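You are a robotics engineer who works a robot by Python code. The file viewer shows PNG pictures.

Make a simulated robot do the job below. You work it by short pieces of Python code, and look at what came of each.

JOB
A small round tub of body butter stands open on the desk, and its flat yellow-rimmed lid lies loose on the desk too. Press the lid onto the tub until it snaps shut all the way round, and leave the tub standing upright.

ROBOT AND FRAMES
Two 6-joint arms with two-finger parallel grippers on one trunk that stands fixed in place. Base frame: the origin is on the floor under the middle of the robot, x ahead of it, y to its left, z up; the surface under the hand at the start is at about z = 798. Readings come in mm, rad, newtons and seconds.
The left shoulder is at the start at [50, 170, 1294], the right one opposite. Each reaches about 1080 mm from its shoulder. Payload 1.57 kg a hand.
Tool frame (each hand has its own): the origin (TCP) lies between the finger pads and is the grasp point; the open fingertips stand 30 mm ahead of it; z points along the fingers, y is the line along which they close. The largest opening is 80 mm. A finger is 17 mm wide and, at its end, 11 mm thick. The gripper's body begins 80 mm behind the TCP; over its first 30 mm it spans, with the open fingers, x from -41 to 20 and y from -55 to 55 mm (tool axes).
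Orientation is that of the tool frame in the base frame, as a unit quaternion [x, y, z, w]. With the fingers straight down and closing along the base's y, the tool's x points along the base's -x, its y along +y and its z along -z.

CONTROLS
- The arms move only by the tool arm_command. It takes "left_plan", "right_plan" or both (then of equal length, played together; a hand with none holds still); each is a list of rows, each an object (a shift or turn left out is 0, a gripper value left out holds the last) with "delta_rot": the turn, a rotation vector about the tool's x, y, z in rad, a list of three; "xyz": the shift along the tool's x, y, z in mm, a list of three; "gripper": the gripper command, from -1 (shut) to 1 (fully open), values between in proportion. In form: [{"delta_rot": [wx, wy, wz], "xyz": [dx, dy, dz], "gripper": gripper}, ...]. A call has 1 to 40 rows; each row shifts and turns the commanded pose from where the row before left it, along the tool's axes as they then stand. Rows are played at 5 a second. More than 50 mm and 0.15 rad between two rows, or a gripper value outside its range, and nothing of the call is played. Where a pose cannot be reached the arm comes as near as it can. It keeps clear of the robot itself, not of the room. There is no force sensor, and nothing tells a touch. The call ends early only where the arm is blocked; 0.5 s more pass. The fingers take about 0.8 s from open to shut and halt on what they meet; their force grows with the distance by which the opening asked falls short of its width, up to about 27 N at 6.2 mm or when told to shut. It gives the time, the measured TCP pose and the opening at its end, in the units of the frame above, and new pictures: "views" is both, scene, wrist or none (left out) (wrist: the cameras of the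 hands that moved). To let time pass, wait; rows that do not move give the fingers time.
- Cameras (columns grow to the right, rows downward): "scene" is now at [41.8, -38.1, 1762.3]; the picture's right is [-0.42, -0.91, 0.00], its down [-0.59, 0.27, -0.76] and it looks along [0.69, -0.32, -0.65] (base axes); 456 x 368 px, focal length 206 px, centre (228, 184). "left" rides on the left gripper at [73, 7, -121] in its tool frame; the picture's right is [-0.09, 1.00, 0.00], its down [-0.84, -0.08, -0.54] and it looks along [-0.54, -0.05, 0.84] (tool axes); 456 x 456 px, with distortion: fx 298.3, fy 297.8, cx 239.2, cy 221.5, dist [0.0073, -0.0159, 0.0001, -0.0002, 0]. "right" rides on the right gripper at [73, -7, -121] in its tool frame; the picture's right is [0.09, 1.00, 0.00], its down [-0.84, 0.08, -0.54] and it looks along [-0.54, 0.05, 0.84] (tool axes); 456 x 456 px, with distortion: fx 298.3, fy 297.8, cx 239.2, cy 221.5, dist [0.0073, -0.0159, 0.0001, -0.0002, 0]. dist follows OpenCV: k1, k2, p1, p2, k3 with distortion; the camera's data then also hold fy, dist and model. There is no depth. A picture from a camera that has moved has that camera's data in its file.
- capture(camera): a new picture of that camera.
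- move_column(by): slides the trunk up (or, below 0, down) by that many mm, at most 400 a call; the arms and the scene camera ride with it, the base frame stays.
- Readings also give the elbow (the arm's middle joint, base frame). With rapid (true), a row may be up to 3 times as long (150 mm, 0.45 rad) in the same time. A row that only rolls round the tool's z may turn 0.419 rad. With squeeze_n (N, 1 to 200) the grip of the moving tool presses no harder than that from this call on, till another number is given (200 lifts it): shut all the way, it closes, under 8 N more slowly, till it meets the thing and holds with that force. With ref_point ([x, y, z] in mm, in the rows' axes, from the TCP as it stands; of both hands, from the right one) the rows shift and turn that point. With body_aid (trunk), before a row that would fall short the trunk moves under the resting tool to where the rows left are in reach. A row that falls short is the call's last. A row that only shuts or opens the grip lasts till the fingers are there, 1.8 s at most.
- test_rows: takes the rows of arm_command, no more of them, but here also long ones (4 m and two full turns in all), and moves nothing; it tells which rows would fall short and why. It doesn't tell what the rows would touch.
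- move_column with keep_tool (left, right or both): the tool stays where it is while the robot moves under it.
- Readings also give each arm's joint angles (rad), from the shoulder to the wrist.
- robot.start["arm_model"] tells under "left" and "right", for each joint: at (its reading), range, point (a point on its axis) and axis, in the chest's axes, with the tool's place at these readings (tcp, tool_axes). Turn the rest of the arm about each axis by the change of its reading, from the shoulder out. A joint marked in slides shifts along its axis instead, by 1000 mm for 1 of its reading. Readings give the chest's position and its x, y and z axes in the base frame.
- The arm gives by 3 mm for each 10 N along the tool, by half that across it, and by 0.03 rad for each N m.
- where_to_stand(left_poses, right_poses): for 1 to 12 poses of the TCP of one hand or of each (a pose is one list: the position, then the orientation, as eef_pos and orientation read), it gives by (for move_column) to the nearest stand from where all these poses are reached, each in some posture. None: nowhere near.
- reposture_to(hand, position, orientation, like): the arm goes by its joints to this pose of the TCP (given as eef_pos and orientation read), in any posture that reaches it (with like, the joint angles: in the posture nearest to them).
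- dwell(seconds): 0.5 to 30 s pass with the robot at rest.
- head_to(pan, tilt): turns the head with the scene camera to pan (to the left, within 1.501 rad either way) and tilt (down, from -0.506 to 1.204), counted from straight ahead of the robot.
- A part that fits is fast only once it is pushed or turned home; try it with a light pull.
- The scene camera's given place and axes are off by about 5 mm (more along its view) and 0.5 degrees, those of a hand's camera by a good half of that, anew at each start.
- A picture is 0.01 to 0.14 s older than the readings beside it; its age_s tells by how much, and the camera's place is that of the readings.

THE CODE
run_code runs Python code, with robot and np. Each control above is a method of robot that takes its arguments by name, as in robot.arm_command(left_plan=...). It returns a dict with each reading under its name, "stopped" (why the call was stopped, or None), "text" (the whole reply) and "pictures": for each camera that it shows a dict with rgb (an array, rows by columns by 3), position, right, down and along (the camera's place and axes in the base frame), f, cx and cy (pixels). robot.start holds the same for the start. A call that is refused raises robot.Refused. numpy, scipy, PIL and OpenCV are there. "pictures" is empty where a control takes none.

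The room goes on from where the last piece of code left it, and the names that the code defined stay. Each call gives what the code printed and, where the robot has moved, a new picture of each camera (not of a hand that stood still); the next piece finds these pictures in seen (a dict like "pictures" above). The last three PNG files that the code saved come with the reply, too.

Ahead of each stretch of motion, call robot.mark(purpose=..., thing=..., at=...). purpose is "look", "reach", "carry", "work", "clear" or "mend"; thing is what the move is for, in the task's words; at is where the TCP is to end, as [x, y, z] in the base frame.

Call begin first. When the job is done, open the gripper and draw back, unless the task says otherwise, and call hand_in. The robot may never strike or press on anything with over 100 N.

Request:
begin()

```text
The code runs in /workdir/runs/start0.
clock: 0.0
left_eef_pos: [793.8, 169.1, 1072.1]
left_orientation: [-0.001, 1.0, 0.001, 0.0]
left_opening: 80.3
left_joint angles: [0.0, 0.0, 0.182, 0.161, 0.0, -1.569, 0.002]
left_elbow: [689.7, 169.7, 1293.8]
right_eef_pos: [519.2, -563.6, 1071.8]
right_orientation: [0.0, 1.0, -0.001, 0.001]
right_opening: 79.7
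right_joint angles: [0.7, 0.0, 0.141, 0.07, 0.0, -1.569, -0.7]
right_elbow: [440.3, -499.3, 1293.4]
trunk travel left (down, up): [-799.0, 171.0]
chest position: [2.7, -1.6, 1293.7]
chest axes: [[1.0, 0.0, -0.0014], [0.0, 1.0, 0.0006], [0.0014, -0.0006, 1.0]]
head pan, tilt: [-0.436, 0.702]
at 0 s; pictures: scene, right, left
```

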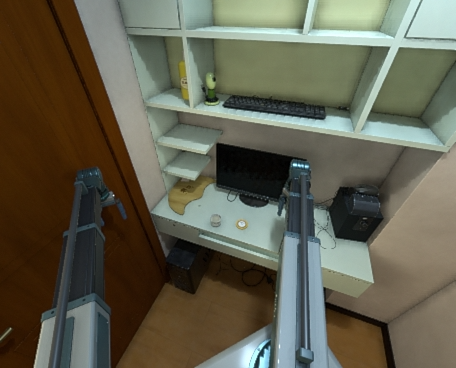

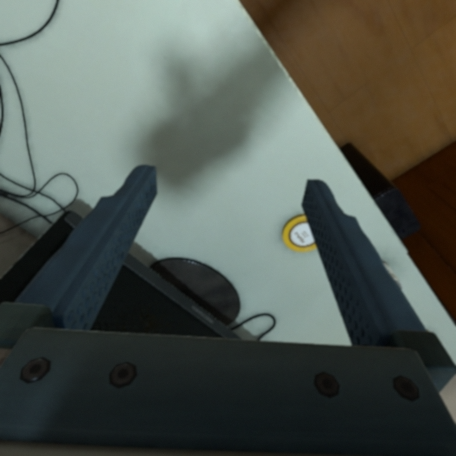

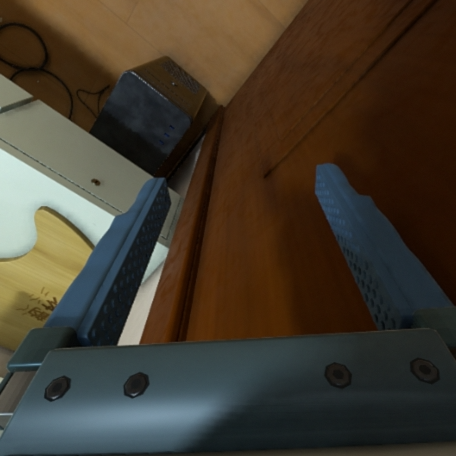

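```python
from PIL import Image
import cv2
s=robot.start
print(s.keys())
for k,v in s['pictures'].items():
    print(k,{a:b for a,b in v.items() if a!='rgb'})
print(s['arm_model'])
def up(p,box,fn,sc=8):
    im=Image.fromarray(np.asarray(p['rgb']).astype(np.uint8)).crop(box)
    im.resize((im.width*sc,im.height*sc),Image.BICUBIC).save(fn)
up(s['pictures']['scene'],(190,195,270,245),'a.png',12)
up(s['pictures']['scene'],(130,120,400,320),'b.png',4)
up(s['pictures']['right'],(260,190,420,310),'c.png',6)
```

```text
dict_keys(['stopped', 'text', 'clock', 'left_eef_pos', 'left_orientation', 'left_opening', 'left_joint angles', 'left_elbow', 'right_eef_pos', 'right_orientation', 'right_opening', 'right_joint angles', 'right_elbow', 'trunk travel left (down, up)', 'chest position', 'chest axes', 'head pan, tilt', 'pictures', 'arm_model'])
scene {'position': array([  41.8,  -38.1, 1762.3]), 'right': array([-0.4234, -0.9059,  0.    ]), 'down': array([-0.5855,  0.2736, -0.7631]), 'along': array([ 0.6914, -0.3231, -0.6462]), 'f': 205.7, 'cx': 228.0, 'cy': 184.0, 'age_s': 0.031}
right {'position': array([ 445.8, -568.8, 1193.2]), 'right': array([-9.170e-02,  9.958e-01,  2.000e-04]), 'down': array([0.838 , 0.0771, 0.5403]), 'along': array([ 0.538 ,  0.0498, -0.8415]), 'f': 298.3, 'cx': 239.2, 'cy': 221.5, 'fy': 297.8, 'dist': array([ 0.0073, -0.0159,  0.0001, -0.0002,  0.    ]), 'model': 'radial', 'age_s': 0.039}
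left {'position': array([ 719.4,  176.5, 1194.3]), 'right': array([0.0914, 0.9958, 0.0021]), 'down': array([ 0.8365, -0.0778,  0.5423]), 'along': array([ 0.5402, -0.0479, -0.8402]), 'f': 298.3, 'cx': 239.2, 'cy': 221.5, 'fy': 297.8, 'dist': array([ 0.0073, -0.0159,  0.0001, -0.0002,  0.    ]), 'model': 'radial', 'age_s': 0.024}
{'left': {'at': [0.0, 0.0, 0.18099, 0.1604, -0.00052, -1.56905, 0.00175], 'range': [[-1.8675, 1.8675], [0.0, 0.0], [0.0, 0.24435], [0.0, 0.24435], [-2.86234, 2.86234], [-2.00713, 2.00713], [-3.00197, 3.00197]], 'point': [[48.3, 170.7, -109.3], [48.2, 170.8, 0.7], [509.1, 170.8, 1.3], [689.5, 170.8, 1.6], [689.5, 170.8, 1.6], [789.5, 170.8, 1.7], [789.7, 170.7, -63.3]], 'axis': [[-0.0014, 0.0006, 1.0], [0.0, 0.0, 0.0], [1.0, 0.0, 0.0014], [1.0, 0.0, 0.0014], [-1.0, 0.0, -0.0014], [-0.0001, -1.0, 0.0001], [-0.0031, 0.0001, 1.0]], 'slides': [False, False, True, True, False, False, False], 'tcp': [790.2, 170.7, -218.3], 'tool_axes': [[-1.0, -0.0017, -0.0031], [-0.0016, 1.0, -0.0001], [0.0031, -0.0001, -1.0]]}, 'right': {'at': [0.70023, 0.00017, 0.1412, 0.06929, -0.0007, -1.56905, -0.69953], 'range': [[-1.8675, 1.8675], [0.0, 0.0], [0.0, 0.24435], [0.0, 0.24435], [-2.86234, 2.86234], [-2.00713, 2.00713], [-3.00197, 3.00197]], 'point': [[48.3, -169.3, -109.1], [48.2, -169.2, 0.9], [370.2, -440.6, 1.5], [438.5, -498.1, 1.7], [438.5, -498.1, 1.7], [514.9, -562.6, 1.8], [515.1, -562.7, -63.2]], 'axis': [[0.0014, -0.0006, -1.0], [0.0, 0.0, 0.0], [0.7647, -0.6444, 0.0015], [0.7647, -0.6444, 0.0015], [0.7647, -0.6444, 0.0015], [-0.6444, -0.7647, 0.0002], [0.0023, -0.0022, -1.0]], 'slides': [False, False, True, True, False, False, False], 'tcp': [515.4, -563.1, -218.2], 'tool_axes': [[-1.0, 0.0008, -0.0023], [0.0008, 1.0, -0.0022], [0.0023, -0.0022, -1.0]]}}
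at 0 s; pictures: a.png, b.png, c.png
```

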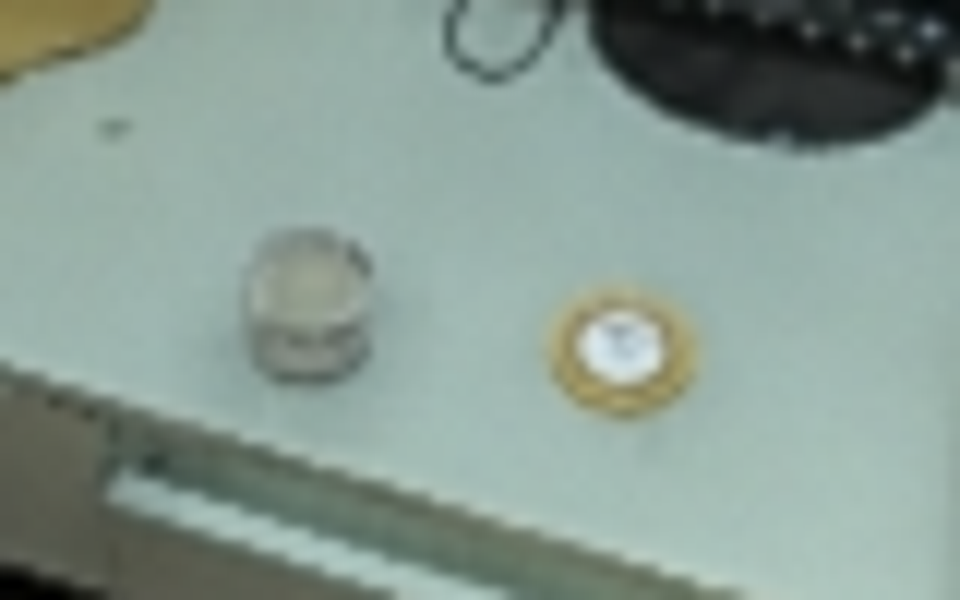

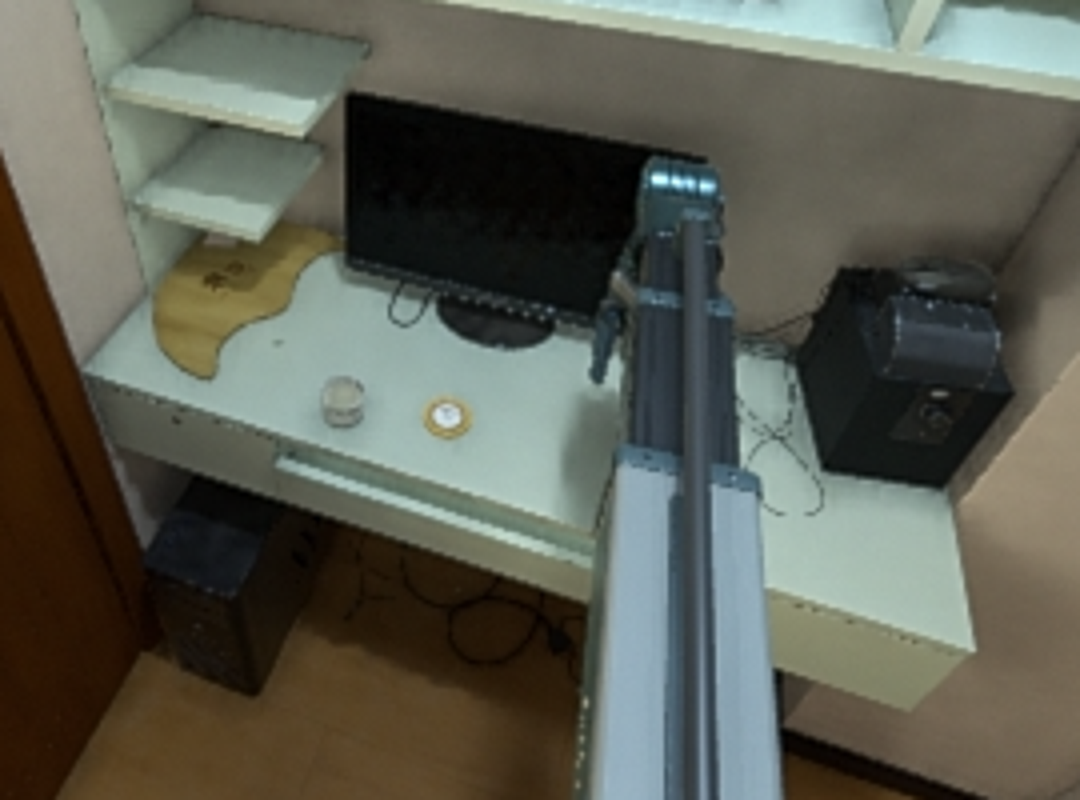

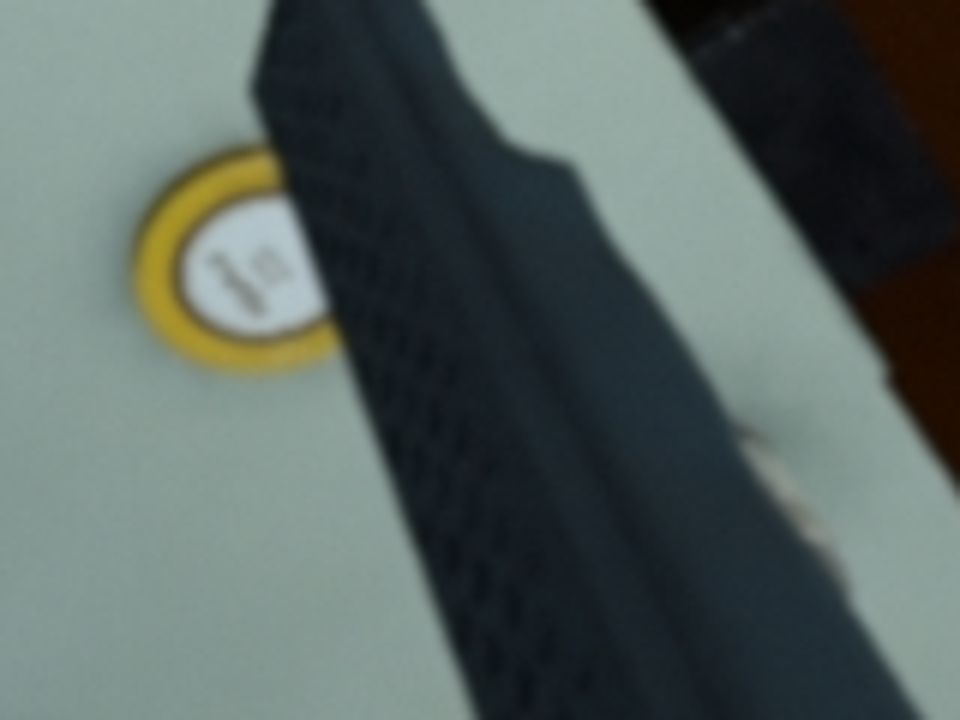

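```python
from scipy.spatial.transform import Rotation as R
def ray(p,u,v):
    if 'dist' in p:
        K=np.array([[p['f'],0,p['cx']],[0,p['fy'],p['cy']],[0,0,1]])
        x,y=cv2.undistortPoints(np.array([[[u,v]]],float),K,np.array(p['dist']))[0,0]
    else:
        x=(u-p['cx'])/p['f'];y=(v-p['cy'])/p['f']
    d=np.array(p['along'])+x*np.array(p['right'])+y*np.array(p['down'])
    return np.array(p['position']),d/np.linalg.norm(d)
def hit(p,u,v,z):
    o,d=ray(p,u,v);return o+d*(z-o[2])/d[2]
def proj(p,P):
    P=np.atleast_2d(P)-p['position']
    c=np.stack([P@p['right'],P@p['down'],P@p['along']],1)
    K=np.array([[p['f'],0,p['cx']],[0,p.get('fy',p['f']),p['cy']],[0,0,1]])
    return cv2.projectPoints(c,np.zeros(3),np.zeros(3),K,np.array(p.get('dist',np.zeros(5)),float))[0][:,0]
def tri(rs):
    A=np.zeros((3,3));b=np.zeros(3)
    for o,d in rs:
        M=np.eye(3)-np.outer(d,d);A+=M;b+=M@o
    P=np.linalg.solve(A,b)
    return P,[np.linalg.norm(np.cross(P-o,d)) for o,d in rs]
S=s['pictures']['scene'];Rr=s['pictures']['right'];L=s['pictures']['left']
print('lid',tri([ray(S,190+622/12,195+346/12),ray(Rr,260+258/6,190+266/6)]))
for z in (798,808):
    print(z,hit(S,190+622/12,195+346/12,z),hit(Rr,260+258/6,190+266/6,z), hit(S,190+548/12,195+350/12,z),hit(S,190+697/12,195+350/12,z))
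print('tub bottom front',hit(S,190+310/12,195+385/12,798))
for z in (830,840,850):print('tub top',hit(S,190+308/12,195+282/12,z),hit(S,190+243/12,195+282/12,z),hit(S,190+373/12,195+282/12,z))
for n,(u,v) in dict(deskFL=(85,372),deskFR=(972,650),deskBL=(170,275),monL=(345,265),monbase=(500,345),board=(200,378),spk=(822,470),spk2=(945,485)).items():
    print(n,hit(S,130+u/4,120+v/4,798).round())
print('door floor',hit(S,165,283,0),hit(S,115,366,0), hit(L,222,108,0),hit(L,305,0,0))
print(robot.test_rows(right_plan=[{'xyz':[0,0,30]}])['text'])
print(robot.test_rows(right_plan=[{'xyz':[0,0,200]}])['text'])
```

```text
lid (array([ 711.52897496, -440.60683452,  797.87271174]), [np.float64(1.8122433793702073), np.float64(1.8122433793701302)])
798 [ 709.23719577 -440.15630801  798.        ] [ 713.63161946 -440.28645894  798.        ] [ 722.4408544  -406.06075806  798.        ] [ 691.44865629 -472.37117908  798.        ]
808 [ 702.3157274  -435.98689695  808.        ] [ 706.85450358 -443.5383198   808.        ] [ 715.38246122 -402.24492524  808.        ] [ 684.71165892 -467.86769283  808.        ]
tub bottom front [ 752.21158358 -291.98324015  798.        ]
tub top [ 786.72047189 -306.51821398  830.        ] [ 800.14683588 -277.79137616  830.        ] [ 773.29410791 -335.2450518   830.        ]
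tub top [ 778.7303349  -303.63911697  840.        ] [ 792.01268554 -275.22040784  840.        ] [ 765.44798426 -332.05782611  840.        ]
tub top [ 770.7401979  -300.76001997  850.        ] [ 783.8785352  -272.64943952  850.        ] [ 757.60186061 -328.87060041  850.        ]
deskFL [1023.   30.  798.]
deskFR [ 149. -830.  798.]
deskBL [1192. -143.  798.]
monL [1087. -433.  798.]
monbase [ 799. -584.  798.]
board [ 935. -128.  798.]
spk [ 405. -866.  798.]
spk2 [ 316. -999.  798.]
door floor [979.55081452 111.49650159   0.        ] [583.21035386 517.5487334    0.        ] [966.1906932   90.23476498   0.        ] [659.06119798 397.54312206   0.        ]
right hand would fall short: row 1 (row 1: the arm can't take that pose from this posture; short by 29.0 mm and 0.0 rad; no clear posture reaches the last pose from here; with body_aid the robot looks for a place from which the rows are in reach)
right hand would fall short: row 1 (row 1: the arm can't take that pose from this posture; short by 199.0 mm and 0.0 rad; the last pose is in reach with the trunk moved by -200.0 mm; with body_aid the robot looks for a place from which the rows are in reach)
at 0 s; pictures: scene
```

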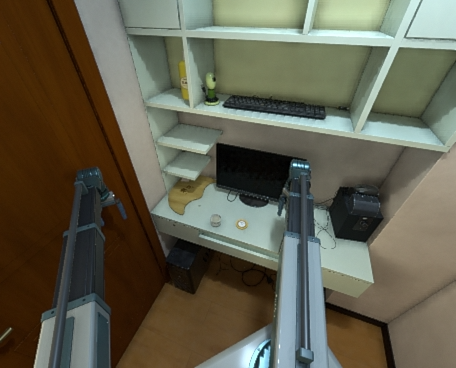

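```python
def hitplane(p,u,v,P0,n):
    o,d=ray(p,u,v);n=np.array(n,float);return o+d*((np.array(P0)-o)@n)/(d@n)
nd=np.array([0.701,-0.713,0]);F=np.array([1023,30,798.])
for n,(u,v) in dict(shelf=(145,104),small1=(157,142),small2=(163,170)).items():
    P=hitplane(S,u,v,F,[0.713,0.701,0]);print(n,P.round(),'depth',((P-F)@nd).round())
print('handle',hitplane(S,5,333,[1040,0,0],[1,1,0]))
up(S,(0,120,220,368),'a.png',4)
im=(255*(np.asarray(L['rgb'])/255.)**0.6).astype(np.uint8)
Image.fromarray(im).resize((912,912),Image.BICUBIC).save('b.png')
print(robot.where_to_stand(right_poses=[[711,-440,830]+list((R.from_euler('z',60,degrees=True)*R.from_quat([0,1,0,0])).as_quat())])['text'])
```

```text
shelf [1154. -103. 1406.] depth 187.0
small1 [1167. -116. 1186.] depth 205.0
small2 [1160. -110.  994.] depth 196.0
handle [517.12492969 522.87507031 977.64554249]
by: None
at 0 s; pictures: scene, a.png, b.png
```

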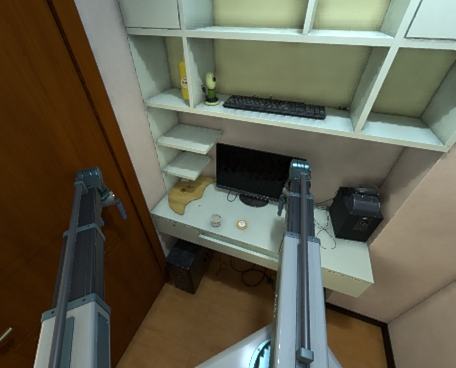

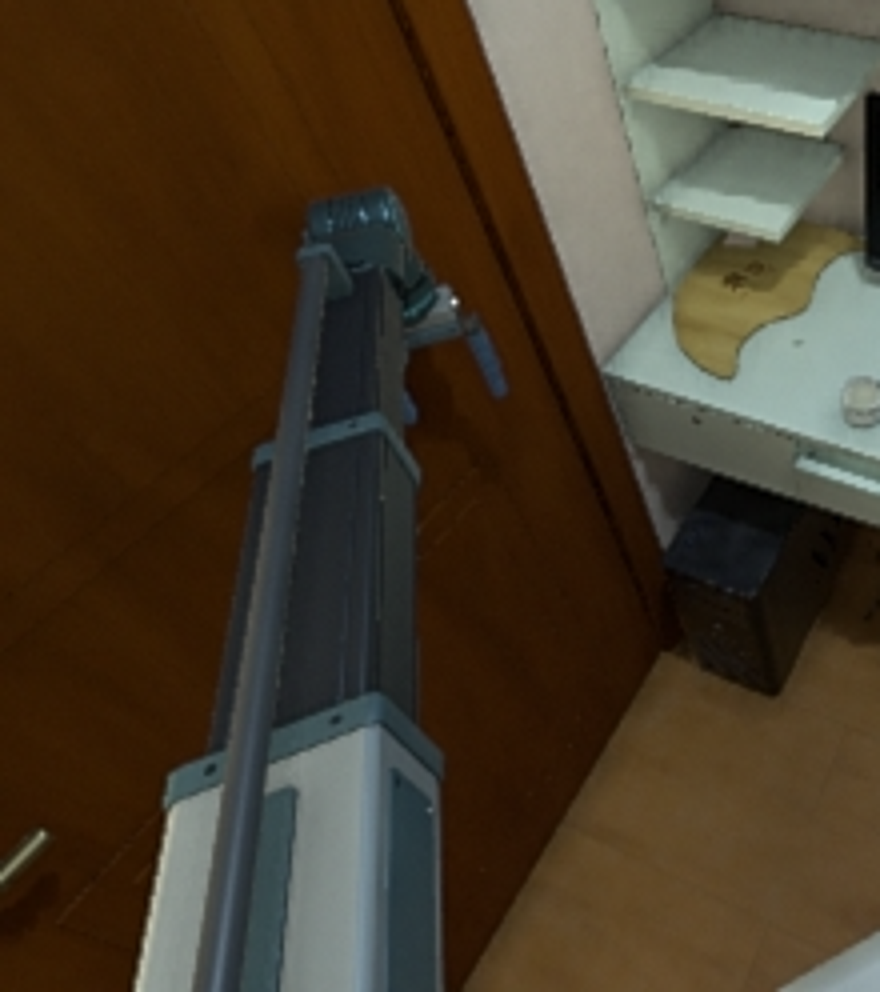

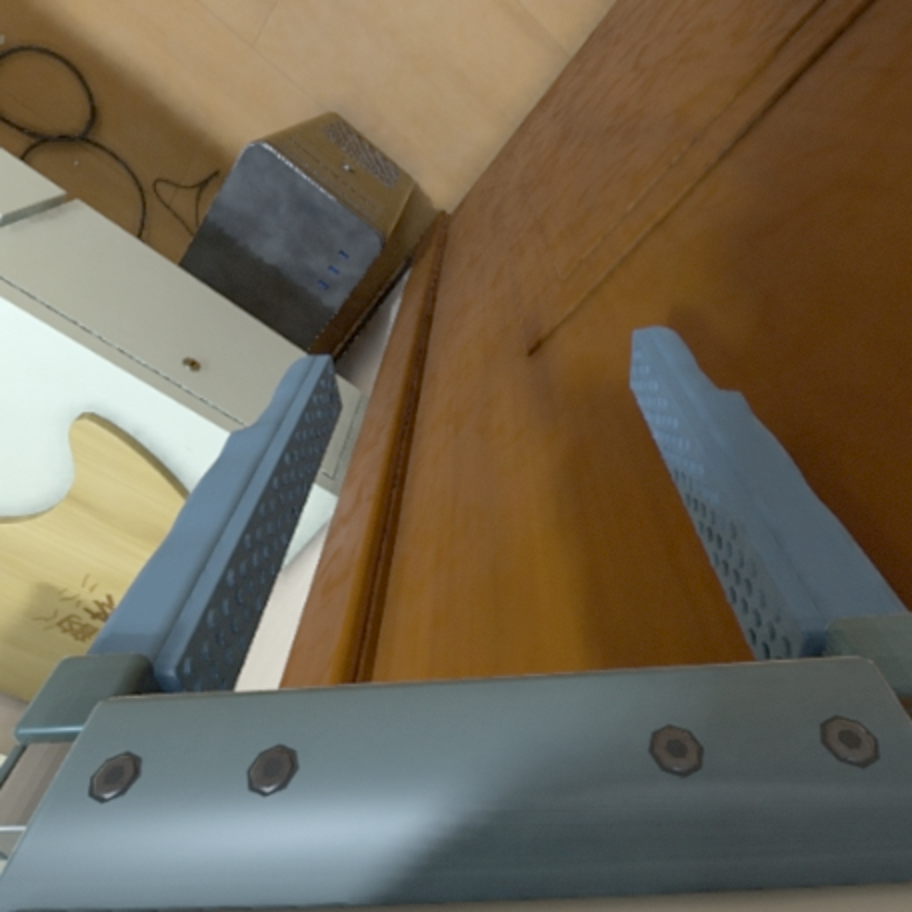

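```python
def Q(yaw): return R.from_euler('z',yaw,degrees=True)*R.from_quat([0,1,0,0])
for yaw in (0,30,60,-30):
  for z in (830,832,850,1072):
    print(yaw,z,robot.where_to_stand(right_poses=[[711,-440,z]+list(Q(yaw).as_quat())])['text'])
def plan(p0,r0,p1,r1,n,g=None):
    p0=np.array(p0,float);p1=np.array(p1,float)
    rv=(r0.inv()*r1).as_rotvec();rows=[];pp,rp=p0,r0
    for i in range(1,n+1):
        t=i/n;t=0.5*t+0.5*(3*t*t-2*t**3)
        p=p0+(p1-p0)*t;r=r0*R.from_rotvec(rv*t)
        row={'xyz':[float(x) for x in rp.inv().apply(p-pp)],'delta_rot':[float(x) for x in (rp.inv()*r).as_rotvec()]}
        if g is not None: row['gripper']=g
        rows.append(row);pp,rp=p,r
    return rows
rows=plan(s['right_eef_pos'],R.from_quat(s['right_orientation']),[711,-440,s['right_eef_pos'][2]],Q(60),10)
print(robot.test_rows(right_plan=rows)['text'])
print(robot.test_rows(right_plan=rows+[{'xyz':[0,0,242]}])['text'])
for uv in [(225,107),(265,55),(308,0)]: print(hit(L,*uv,0), hit(L,*uv,0)[:2].sum())
print(hitplane(L,265,176,[1060,0,0],[1,1,0]))
```

```text
0 830 by: None
0 832 by: None
0 850 by: None
0 1072 by: None
30 830 by: None
30 832 by: None
30 850 by: None
30 1072 by: None
60 830 by: None
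60 832 by: None
60 850 by: None
60 1072 by: None
-30 830 by: None
-30 832 by: None
-30 850 by: None
-30 1072 by: None
every row is in reach
right hand would fall short: row 11 (row 11: the arm can't take that pose from this posture; short by 243.0 mm and 0.0 rad; no clear posture reaches the last pose from here; with body_aid the robot looks for a place from which the rows are in reach)
[963.61623859 102.07813642   0.        ] 1065.6943750099867
[803.67058024 261.88093028   0.        ] 1065.5515105184224
[659.91067765 407.19195949   0.        ] 1067.1026371425294
[866.02120366 193.97879634 872.37051916]
at 0 s; pictures: scene
```

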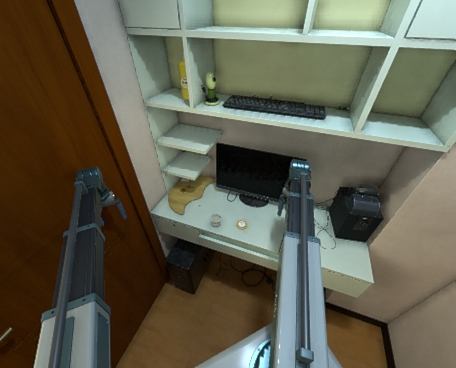

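```python
for dz in (100,200,225,250,300):
    print(dz,robot.test_rows(right_plan=rows+[{'xyz':[0,0,dz]}])['text'])
rows2=plan(s['right_eef_pos'],R.from_quat(s['right_orientation']),[778,-302,s['right_eef_pos'][2]],Q(60),10)
print(robot.test_rows(right_plan=rows2)['text'])
lrows=plan(s['left_eef_pos'],R.from_quat(s['left_orientation']),np.array(s['left_eef_pos'])+[-60,0,0],R.from_quat(s['left_orientation']),10)
print(robot.test_rows(right_plan=rows,left_plan=lrows)['text'])
```

```text
100 right hand would fall short: row 11 (row 11: the arm can't take that pose from this posture; short by 101.0 mm and 0.0 rad; the last pose is in reach with the trunk moved by -100.0 mm; with body_aid the robot looks for a place from which the rows are in reach)
200 right hand would fall short: row 11 (row 11: the arm can't take that pose from this posture; short by 201.0 mm and 0.0 rad; the last pose is in reach with the trunk moved by -200.0 mm; with body_aid the robot looks for a place from which the rows are in reach)
225 right hand would fall short: row 11 (row 11: the arm can't take that pose from this posture; short by 226.0 mm and 0.0 rad; no clear posture reaches the last pose from here; with body_aid the robot looks for a place from which the rows are in reach)
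250 right hand would fall short: row 11 (row 11: the arm can't take that pose from this posture; short by 251.0 mm and 0.0 rad; the last pose is in reach with the trunk moved by -250.0 mm; with body_aid the robot looks for a place from which the rows are in reach)
300 right hand would fall short: row 11 (row 11: the arm can't take that pose from this posture; short by 301.0 mm and 0.0 rad; the last pose is in reach with the trunk moved by -300.0 mm; with body_aid the robot looks for a place from which the rows are in reach)
every row is in reach
every row is in reach
at 0 s; pictures: scene
```

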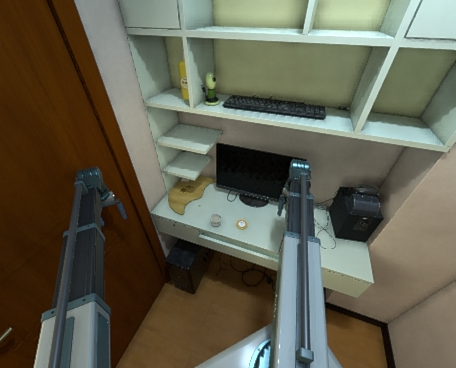

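```python
robot.mark(purpose="reach",thing="lid",at=[711,-440,830])
r1=robot.arm_command(right_plan=rows,left_plan=lrows,views='both')
print(r1['text'])
P1=r1['pictures']['right']
up(P1,(0,0,456,456),'a.png',2)
```

```text
clock: 3.1
left_eef_pos: [731.9, 169.6, 1072.5]
left_orientation: [-0.001, 1.0, 0.001, 0.0]
left_opening: 80.3
left_joint angles: [-0.002, 0.0, 0.15, 0.131, -0.002, -1.571, 0.003]
left_elbow: [627.9, 170.5, 1293.6]
right_eef_pos: [710.3, -438.1, 1072.9]
right_orientation: [-0.499, 0.867, 0.001, -0.003]
right_opening: 79.7
right_joint angles: [0.386, 0.0, 0.19, 0.122, -0.002, -1.574, -1.429]
right_elbow: [615.6, -400.9, 1292.6]
left joints allow a turn about the tool's z of: [2.967, -2.967]
right joints allow a turn about the tool's z of: [4.363, -1.571]
trunk travel left (down, up): [-799.0, 171.0]
chest position: [2.9, -1.3, 1293.7]
chest axes: [[1.0, 0.0, -0.0016], [0.0, 1.0, 0.0004], [0.0016, -0.0004, 1.0]]
head pan, tilt: [-0.436, 0.702]
at 3 s; pictures: scene, right, left, a.png
```

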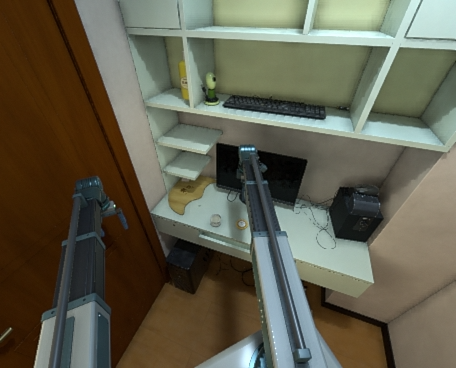

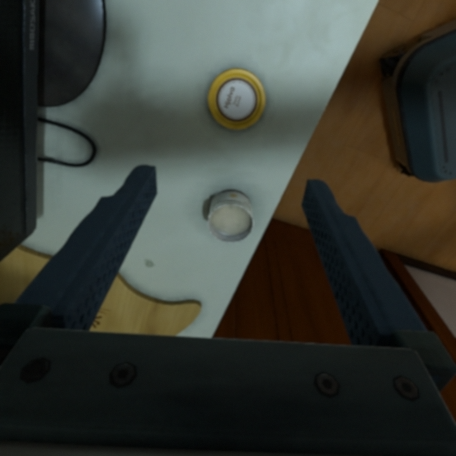

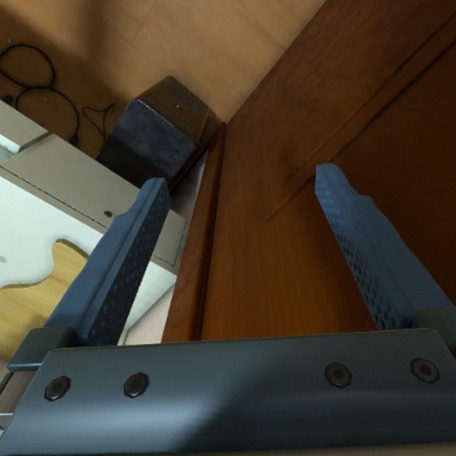

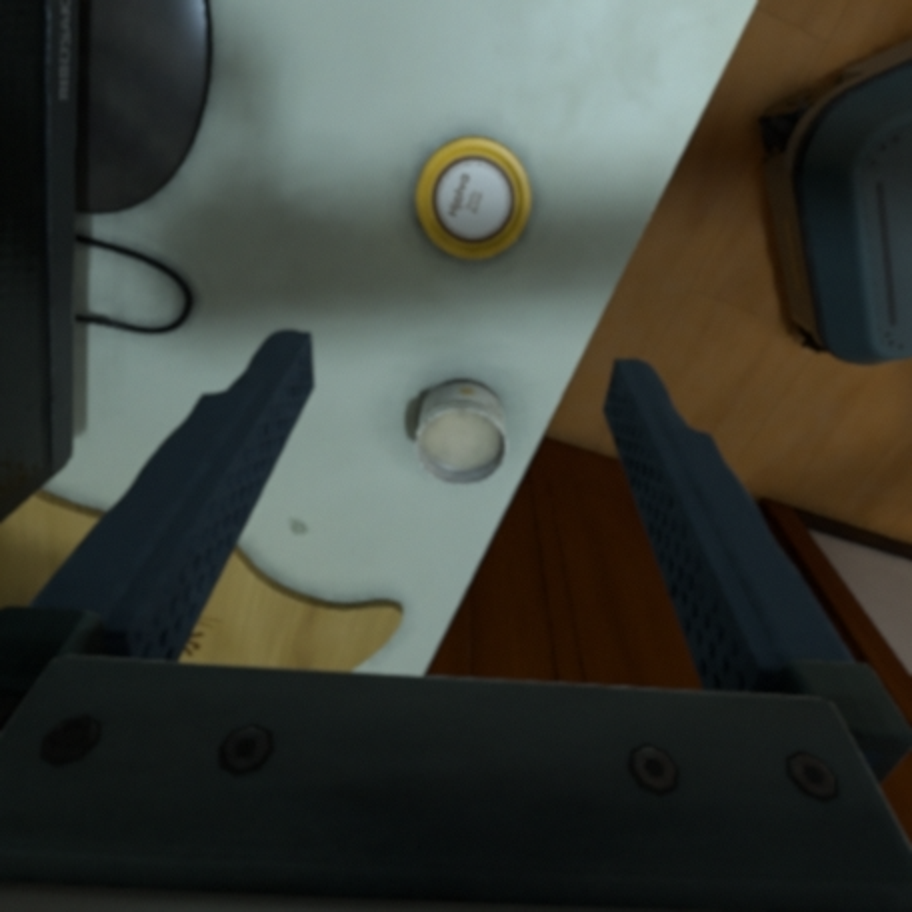

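```python
print('lid label',tri([ray(P1,474/2-.5+0.25,199/2-.25),ray(Rr,260+258/6-.5,190+266/6-.5)]))
print('lid edges',hit(P1,417/2,199/2,805),hit(P1,531/2,199/2,805))
print('tub',tri([ray(P1,461/2,442/2),ray(S,190+308/12,195+282/12)]))
r2=robot.move_column(by=-145)
print(r2['text'])
c2=robot.capture(camera='right');P2=c2['pictures']['right']
up(P2,(140,60,330,350),'a.png',4)
```

```text
lid label (array([ 713.4557919 , -439.77393515,  796.6630182 ]), [np.float64(1.0893824620691135), np.float64(1.0893824620691814)])
lid edges [ 744.06680506 -454.38461394  805.        ] [ 680.64626956 -424.96207561  805.        ]
tub (array([ 784.54075266, -303.6530358 ,  836.8457241 ]), [np.float64(2.890933388934772), np.float64(2.8909333889348447)])
clock: 5.4
left_eef_pos: [730.9, 168.2, 929.3]
left_orientation: [-0.001, 1.0, 0.001, 0.0]
left_opening: 80.3
left_joint angles: [0.0, 0.0, 0.15, 0.129, -0.002, -1.569, 0.002]
left_elbow: [629.0, 170.5, 1150.1]
right_eef_pos: [710.7, -439.0, 928.3]
right_orientation: [-0.498, 0.867, 0.001, -0.003]
right_opening: 79.7
right_joint angles: [0.386, 0.0, 0.19, 0.122, -0.002, -1.574, -1.429]
right_elbow: [617.2, -399.0, 1150.7]
trunk travel left (down, up): [-654.0, 316.0]
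chest position: [2.2, -0.6, 1148.5]
chest axes: [[1.0, 0.0, -0.0016], [0.0, 1.0, 0.0004], [0.0016, -0.0004, 1.0]]
head pan, tilt: [-0.436, 0.702]
at 5 s; pictures: scene, right, left, a.png
```

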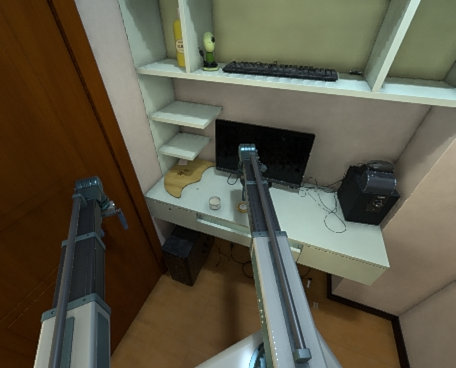

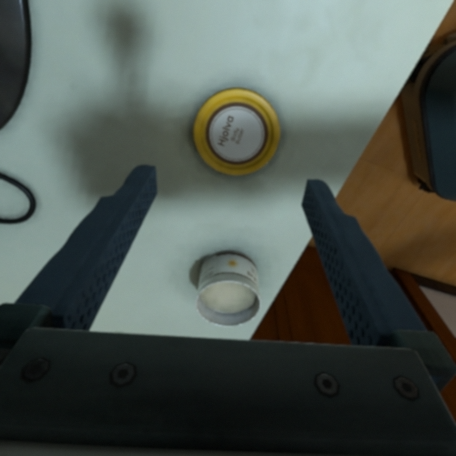

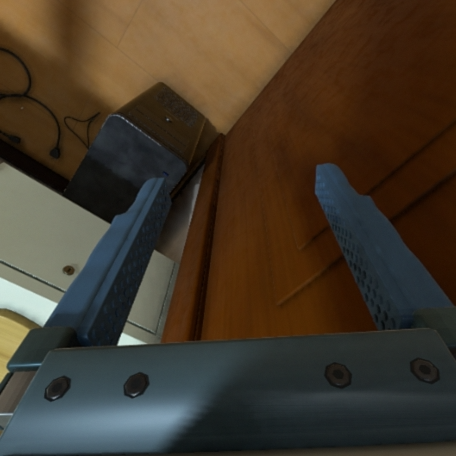

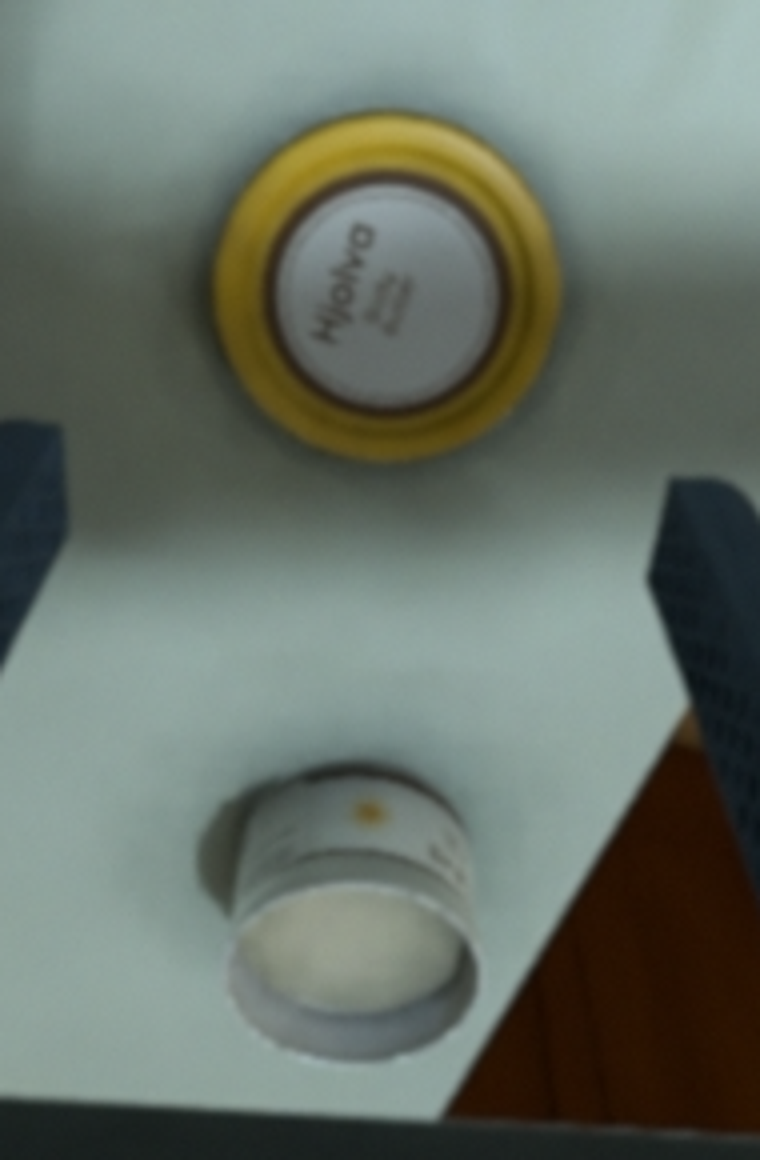

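```python
def avgcap(cam='right',n=6):
    ps=[robot.capture(camera=cam)['pictures'][cam] for _ in range(n)]
    p=dict(ps[0]);p['rgb']=np.mean([q['rgb'] for q in ps],0);return p
P2=avgcap()
from scipy.ndimage import map_coordinates,gaussian_filter
from scipy.optimize import least_squares
def circ(c,r,n=72,a0=0,a1=2*np.pi):
    a=np.linspace(a0,a1,n,endpoint=False);return np.array(c)+r*np.stack([np.cos(a),np.sin(a),0*a],1)
def samp(im,uv): return map_coordinates(im,[uv[:,1],uv[:,0]],order=3,mode='nearest')
def edgepts(p,ch,c,r,w=4,mode='fall',n=72,mask=None):
    rs=np.arange(r-w,r+w,0.1);out=[]
    prof=np.array([samp(ch,proj(p,circ(c,x,n))) for x in rs])
    uvs=np.array([proj(p,circ(c,x,n)) for x in rs])
    g=np.gradient(gaussian_filter(prof,(3,0),mode='nearest'),axis=0)
    sc={'fall':-g,'rise':g,'min':-prof,'max':prof}[mode]
    for j in range(n):
        i=sc[:,j].argmax()
        if 2<i<len(rs)-3 and (mask is None or mask(uvs[i,j])): out.append(uvs[i,j])
    return np.array(out)
def fitc(obs,x0,z=None):
    rays=[[ray(p,*uv) for uv in pts] for p,pts in obs]
    O=np.array([o for rr in rays for o,d in rr]);D=np.array([d for rr in rays for o,d in rr])
    def f(x):
        zz=x[2] if z is None else z
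        H=O+D*((zz-O[:,2])/D[:,2])[:,None];return np.hypot(H[:,0]-x[0],H[:,1]-x[1])-x[3]
    r=least_squares(f,x0,loss='soft_l1',f_scale=0.3);x=r.x
    if z is not None:x[2]=z
    return x.round(2),np.median(abs(r.fun)).round(2)
def gray(p): return gaussian_filter(np.asarray(p['rgb'],float).mean(2),0.5)
def yel(p):
    a=np.asarray(p['rgb'],float);return gaussian_filter((a[...,0]-a[...,2])/(a.mean(2)+10),0.5)
c0=[713,-439.5,803]
ring={};rim={}
for k,p in dict(R=Rr,P1=P1,P2=P2).items():
    m=(lambda uv:uv[0]<305+(uv[1]-215)*0.36) if k=='R' else None
    cc=hit(p,*{'R':(302.5,233.8),'P1':(236.7,99.2),'P2':(236.5,133)}[k],803)
    ring[k]=(p,edgepts(p,gray(p),cc,23,4,'min',mask=m));rim[k]=(p,edgepts(p,yel(p),cc,35,4,'fall',mask=m))
    for z in (798,803,808): print(k,z,fitc([ring[k]],c0+[23],z),fitc([rim[k]],c0+[35],z))
for ks in (['P1','P2'],['R','P2'],['R','P1'],['R','P1','P2']):
    print(ks,fitc([ring[k] for k in ks],c0+[23]),fitc([rim[k] for k in ks],c0+[35]))
def upg(p,box,fn,sc=8,circs=(),gain=1.4):
    im=np.clip(np.asarray(p['rgb'],float)*gain,0,255).astype(np.uint8)[box[1]:box[3],box[0]:box[2]]
    im=cv2.resize(im,None,fx=sc,fy=sc,interpolation=cv2.INTER_CUBIC)
    for c,r,col in circs:
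        for u,v in proj(p,circ(c,r,48)):
            cv2.circle(im,(int(round((u-box[0]+.5)*sc-.5)),int(round((v-box[1]+.5)*sc-.5))),1,col,-1)
    Image.fromarray(im).save(fn)
upg(P2,(180,240,280,340),'a.png',10);upg(P1,(190,175,270,255),'b.png',12);upg(P2,(186,82,286,182),'c.png',10,gain=1.8)
```

```text
R 798 (array([ 712.89, -438.07,  798.  ,   25.47]), np.float64(0.07)) (array([ 710.76, -437.58,  798.  ,   37.32]), np.float64(0.21))
R 803 (array([ 709.51, -439.72,  803.  ,   25.14]), np.float64(0.07)) (array([ 707.41, -439.24,  803.  ,   36.85]), np.float64(0.2))
R 808 (array([ 706.13, -441.38,  808.  ,   24.82]), np.float64(0.07)) (array([ 704.06, -440.9 ,  808.  ,   36.38]), np.float64(0.2))
P1 798 (array([ 714.05, -438.2 ,  798.  ,   24.82]), np.float64(0.06)) (array([ 713.97, -438.34,  798.  ,   36.19]), np.float64(0.18))
P1 803 (array([ 713.64, -439.02,  803.  ,   24.5 ]), np.float64(0.05)) (array([ 713.56, -439.17,  803.  ,   35.73]), np.float64(0.17))
P1 808 (array([ 713.22, -439.85,  808.  ,   24.19]), np.float64(0.05)) (array([ 713.15, -439.99,  808.  ,   35.28]), np.float64(0.17))
P2 798 (array([ 713.21, -436.89,  798.  ,   24.99]), np.float64(0.04)) (array([ 713.32, -437.26,  798.  ,   36.6 ]), np.float64(0.18))
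P2 803 (array([ 712.57, -438.23,  803.  ,   24.49]), np.float64(0.04)) (array([ 712.68, -438.58,  803.  ,   35.87]), np.float64(0.17))
P2 808 (array([ 711.93, -439.56,  808.  ,   24.  ]), np.float64(0.03)) (array([ 712.03, -439.9 ,  808.  ,   35.15]), np.float64(0.17))
['P1', 'P2'] (array([ 712.84, -439.17,  805.5 ,   24.29]), np.float64(0.45)) (array([ 712.84, -439.45,  805.63,   35.47]), np.float64(0.32))
['R', 'P2'] (array([ 713.44, -437.  ,  796.91,   25.38]), np.float64(0.47)) (array([ 714.01, -436.18,  793.31,   37.43]), np.float64(0.19))
['R', 'P1'] (array([ 714.22, -437.97,  796.19,   25.03]), np.float64(0.13)) (array([ 714.34, -437.49,  793.43,   36.69]), np.float64(0.27))
['R', 'P1', 'P2'] (array([ 713.88, -437.65,  796.82,   25.15]), np.float64(0.49)) (array([ 713.98, -436.69,  793.8 ,   37.16]), np.float64(0.38))
at 5 s; pictures: a.png, b.png, c.png
```

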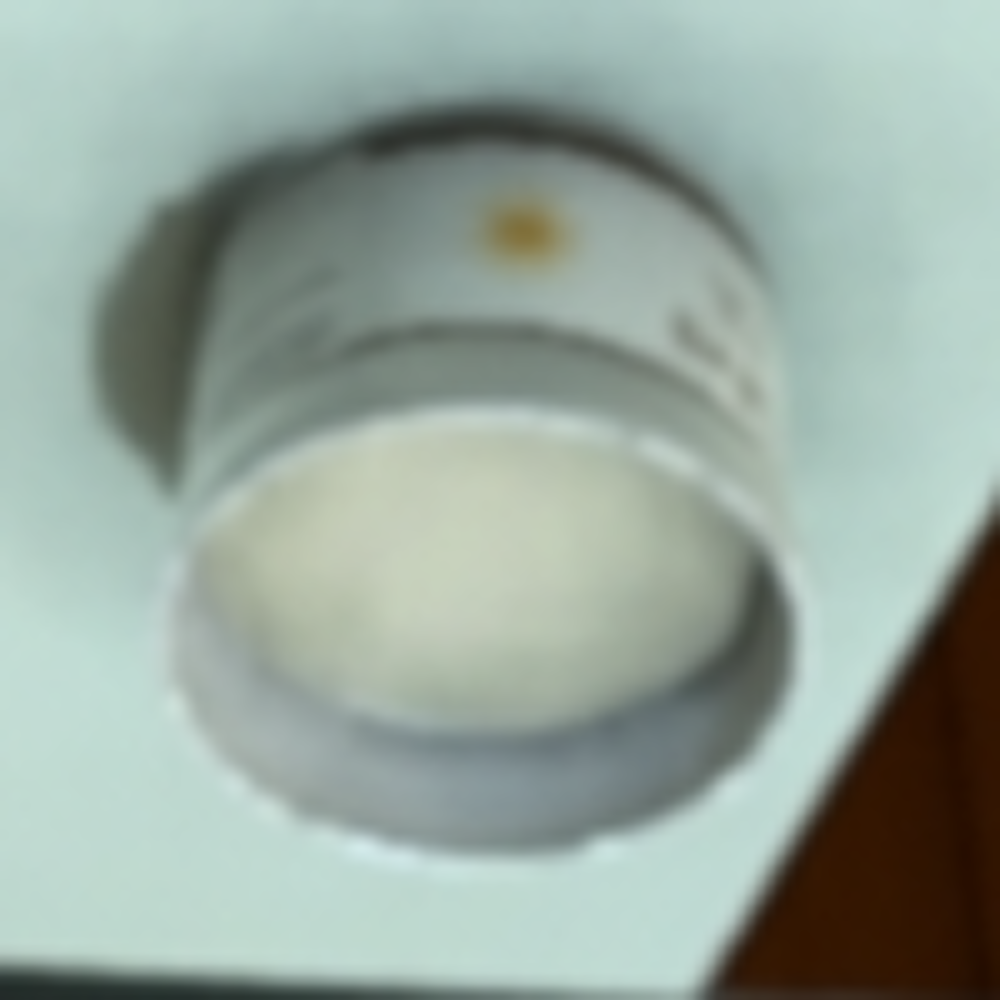

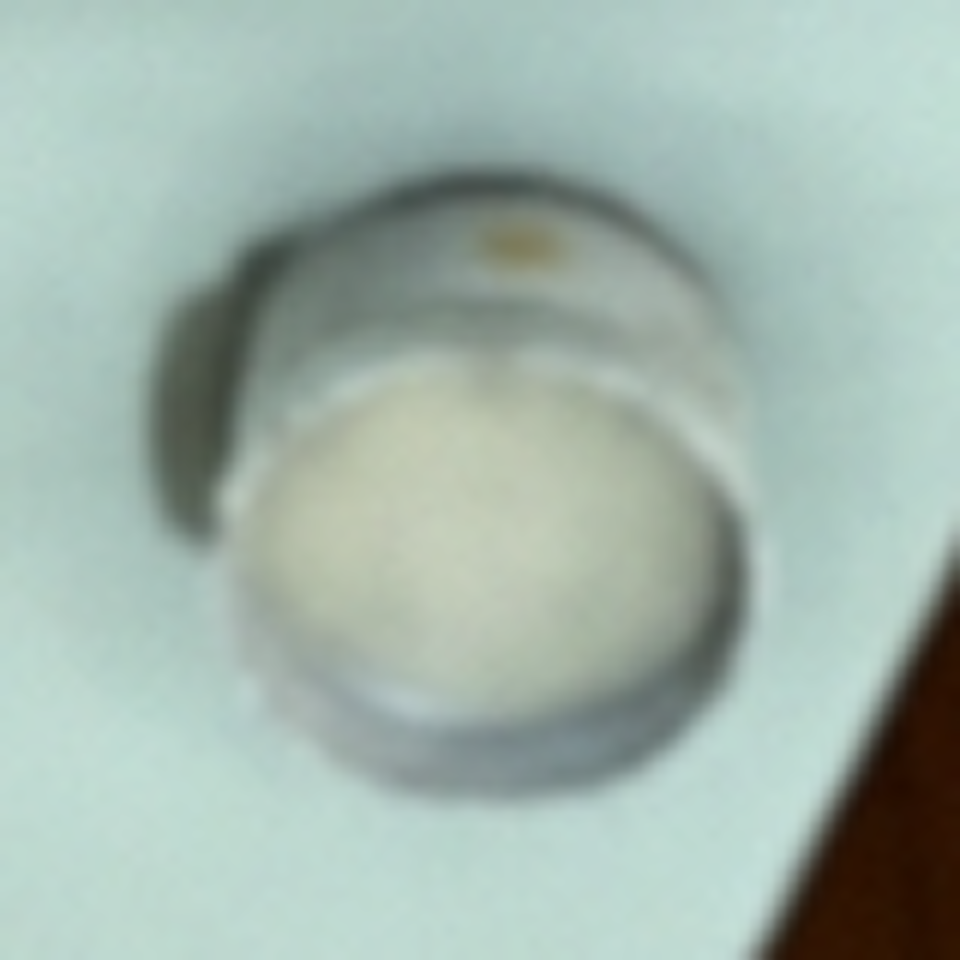

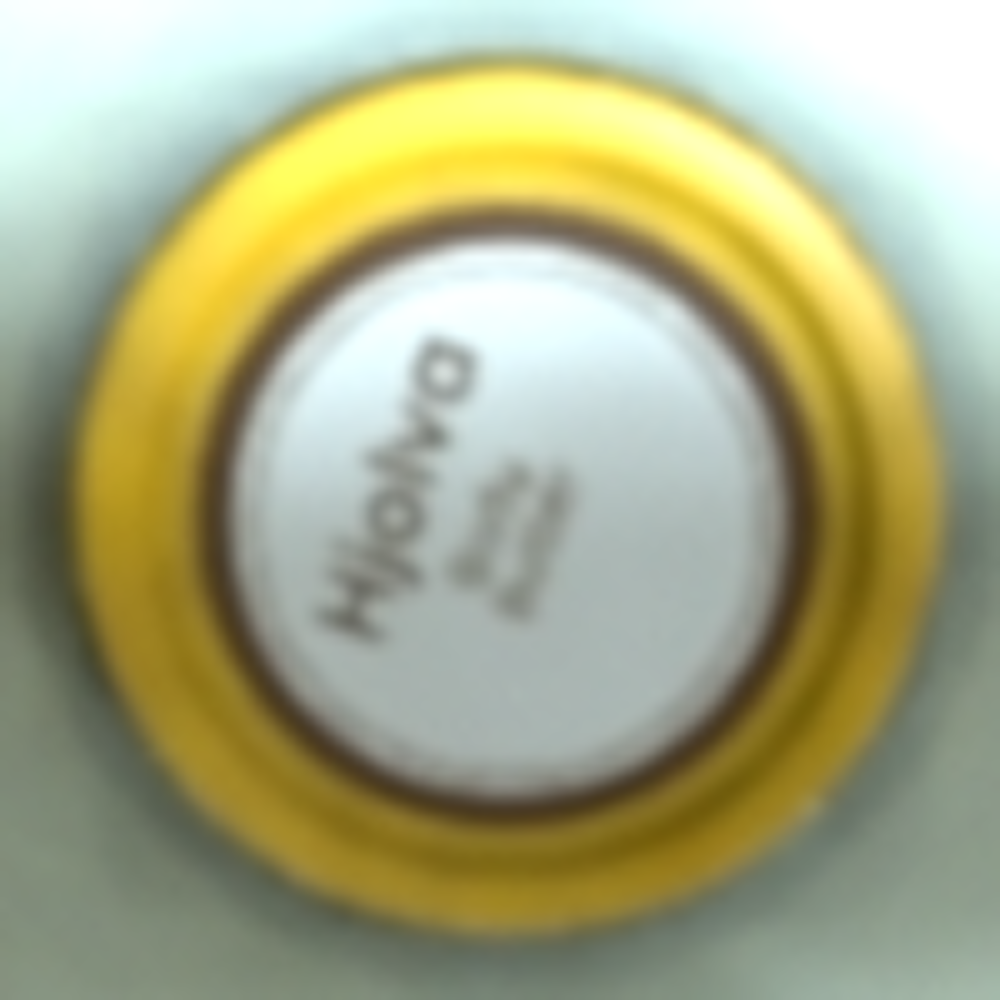

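```python
Rt=R.from_quat(c2['right_orientation']);Tt=np.array(c2['right_eef_pos'])
camT=dict(P2);camT['position']=Rt.inv().apply(P2['position']-Tt)
for k in ('right','down','along'):camT[k]=Rt.inv().apply(P2[k])
print({k:camT[k] for k in ('position','right','down','along')})
def drawpts(p,box,fn,pts,sc=8,gain=2.5):
    im=np.clip(np.asarray(p['rgb'],float)*gain,0,255).astype(np.uint8)[box[1]:box[3],box[0]:box[2]]
    im=cv2.resize(im,None,fx=sc,fy=sc,interpolation=cv2.INTER_CUBIC)
    for u,v in pts: cv2.circle(im,(int(round((u-box[0]+.5)*sc-.5)),int(round((v-box[1]+.5)*sc-.5))),3,(255,0,0),-1)
    Image.fromarray(im).save(fn)
fp=np.array([[x,sg*y,z] for sg in(-1,1) for x,y,z in [(8.5,40,30),(-8.5,40,30),(8.5,51,30),(8.5,40,20),(-8.5,40,20),(8.5,40,0),(-8.5,40,0),(8.5,40,-20),(-8.5,40,-20)]])
uv=proj(camT,fp);print(uv.round(1))
drawpts(P2,(80,150,180,270),'a.png',uv,8);drawpts(P2,(285,160,385,280),'b.png',uv,8)
# tub rim by hand-picked points
t2=np.array([(500,412),(400,418),(300,452),(200,528),(168,620),(185,715),(260,800),(370,850),(490,865),(600,852),(720,785),(790,700),(803,610),(765,530),(690,465),(600,426)])/10+[180,240]-.5
t1=np.array([(490,350),(400,358),(320,395),(230,495),(220,580),(260,700),(370,785),(500,808),(620,785),(720,700),(762,590),(735,490),(680,420),(600,370)])/12+[190,175]-.5
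for z in (830,835,840,845): print(fitc([(P1,t1)],[780,-303,840,32],z),fitc([(P2,t2)],[780,-303,840,32],z))
print(fitc([(P1,t1),(P2,t2)],[780,-303,840,32]))
b2=np.array([(370,128),(430,113),(500,108),(580,120),(660,160),(730,220)])/10+[180,240]-.5
print([hit(P2,*uv,798).round(1) for uv in b2])
```

```text
Traceback (most recent call last):
  File "code9", line 2, in <module>
    Rt=R.from_quat(c2['right_orientation']);Tt=np.array(c2['right_eef_pos'])
                   ~~^^^^^^^^^^^^^^^^^^^^^
KeyError: 'right_orientation'
at 5 s; pictures: none, as the robot has not moved
```

```python
Rt=R.from_quat(r2['right_orientation']);Tt=np.array(r2['right_eef_pos'])
camT=dict(P2);camT['position']=Rt.inv().apply(P2['position']-Tt)
for k in ('right','down','along'):camT[k]=Rt.inv().apply(P2[k])
print({k:camT[k] for k in ('position','right','down','along')})
def drawpts(p,box,fn,pts,sc=8,gain=2.5):
    im=np.clip(np.asarray(p['rgb'],float)*gain,0,255).astype(np.uint8)[box[1]:box[3],box[0]:box[2]]
    im=cv2.resize(im,None,fx=sc,fy=sc,interpolation=cv2.INTER_CUBIC)
    for u,v in pts: cv2.circle(im,(int(round((u-box[0]+.5)*sc-.5)),int(round((v-box[1]+.5)*sc-.5))),3,(255,0,0),-1)
    Image.fromarray(im).save(fn)
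fp=np.array([[x,sg*y,z] for sg in(-1,1) for x,y,z in [(8.5,40,30),(-8.5,40,30),(8.5,51,30),(8.5,40,20),(-8.5,40,20),(8.5,40,0),(-8.5,40,0),(8.5,40,-20),(-8.5,40,-20)]])
uv=proj(camT,fp);print(uv.round(1))
drawpts(P2,(80,150,180,270),'a.png',uv,8);drawpts(P2,(285,160,385,280),'b.png',uv,8)
t2=np.array([(500,412),(400,418),(300,452),(200,528),(168,620),(185,715),(260,800),(370,850),(490,865),(600,852),(720,785),(790,700),(803,610),(765,530),(690,465),(600,426)])/10+[180,240]-.5
t1=np.array([(490,350),(400,358),(320,395),(230,495),(220,580),(260,700),(370,785),(500,808),(620,785),(720,700),(762,590),(735,490),(680,420),(600,370)])/12+[190,175]-.5
for z in (830,835,840,845): print(fitc([(P1,t1)],[780,-303,840,32],z),fitc([(P2,t2)],[780,-303,840,32],z))
print(fitc([(P1,t1),(P2,t2)],[780,-303,840,32]))
b2=np.array([(370,128),(430,113),(500,108),(580,120),(660,160),(730,220)])/10+[180,240]-.5
print([hit(P2,*uv,798).round(1) for uv in b2])
```

```text
{'position': array([  71.6350219 ,   -6.2993406 , -121.03078924]), 'right': array([ 9.16863415e-02,  9.95743724e-01, -1.09541534e-05]), 'down': array([-0.83601391,  0.07695714, -0.54326469]), 'along': array([-0.54096739,  0.04995301,  0.83957676])}
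[[165.5 161.9]
 [166.7 190.3]
 [144.6 160.1]
 [161.4 169.3]
 [162.9 198.8]
 [151.6 186.9]
 [154.  218.7]
 [139.1 209.6]
 [142.7 243.9]
 [312.9 174.6]
 [306.2 201.7]
 [332.6 176.3]
 [316.9 182.5]
 [309.7 210.5]
 [326.3 201.2]
 [317.7 231.2]
 [338.4 225.1]
 [327.8 257.3]]
(array([ 791.5 , -294.  ,  830.  ,   33.15]), np.float64(0.18)) (array([ 794.66, -285.33,  830.  ,   34.52]), np.float64(0.34))
(array([ 789.99, -296.88,  835.  ,   32.7 ]), np.float64(0.17)) (array([ 792.07, -290.3 ,  835.  ,   33.74]), np.float64(0.34))
(array([ 788.48, -299.76,  840.  ,   32.24]), np.float64(0.17)) (array([ 789.48, -295.28,  840.  ,   32.95]), np.float64(0.33))
(array([ 786.97, -302.64,  845.  ,   31.79]), np.float64(0.17)) (array([ 786.88, -300.26,  845.  ,   32.16]), np.float64(0.32))
(array([ 785.24, -304.67,  849.06,   31.49]), np.float64(0.41))
[array([ 786.5, -331.7,  798. ]), array([ 779.7, -330.8,  798. ]), array([ 772.7, -328.2,  798. ]), array([ 765.6, -323.1,  798. ]), array([ 760.1, -314.4,  798. ]), array([ 756.7, -303.5,  798. ])]
at 5 s; pictures: a.png, b.png
```

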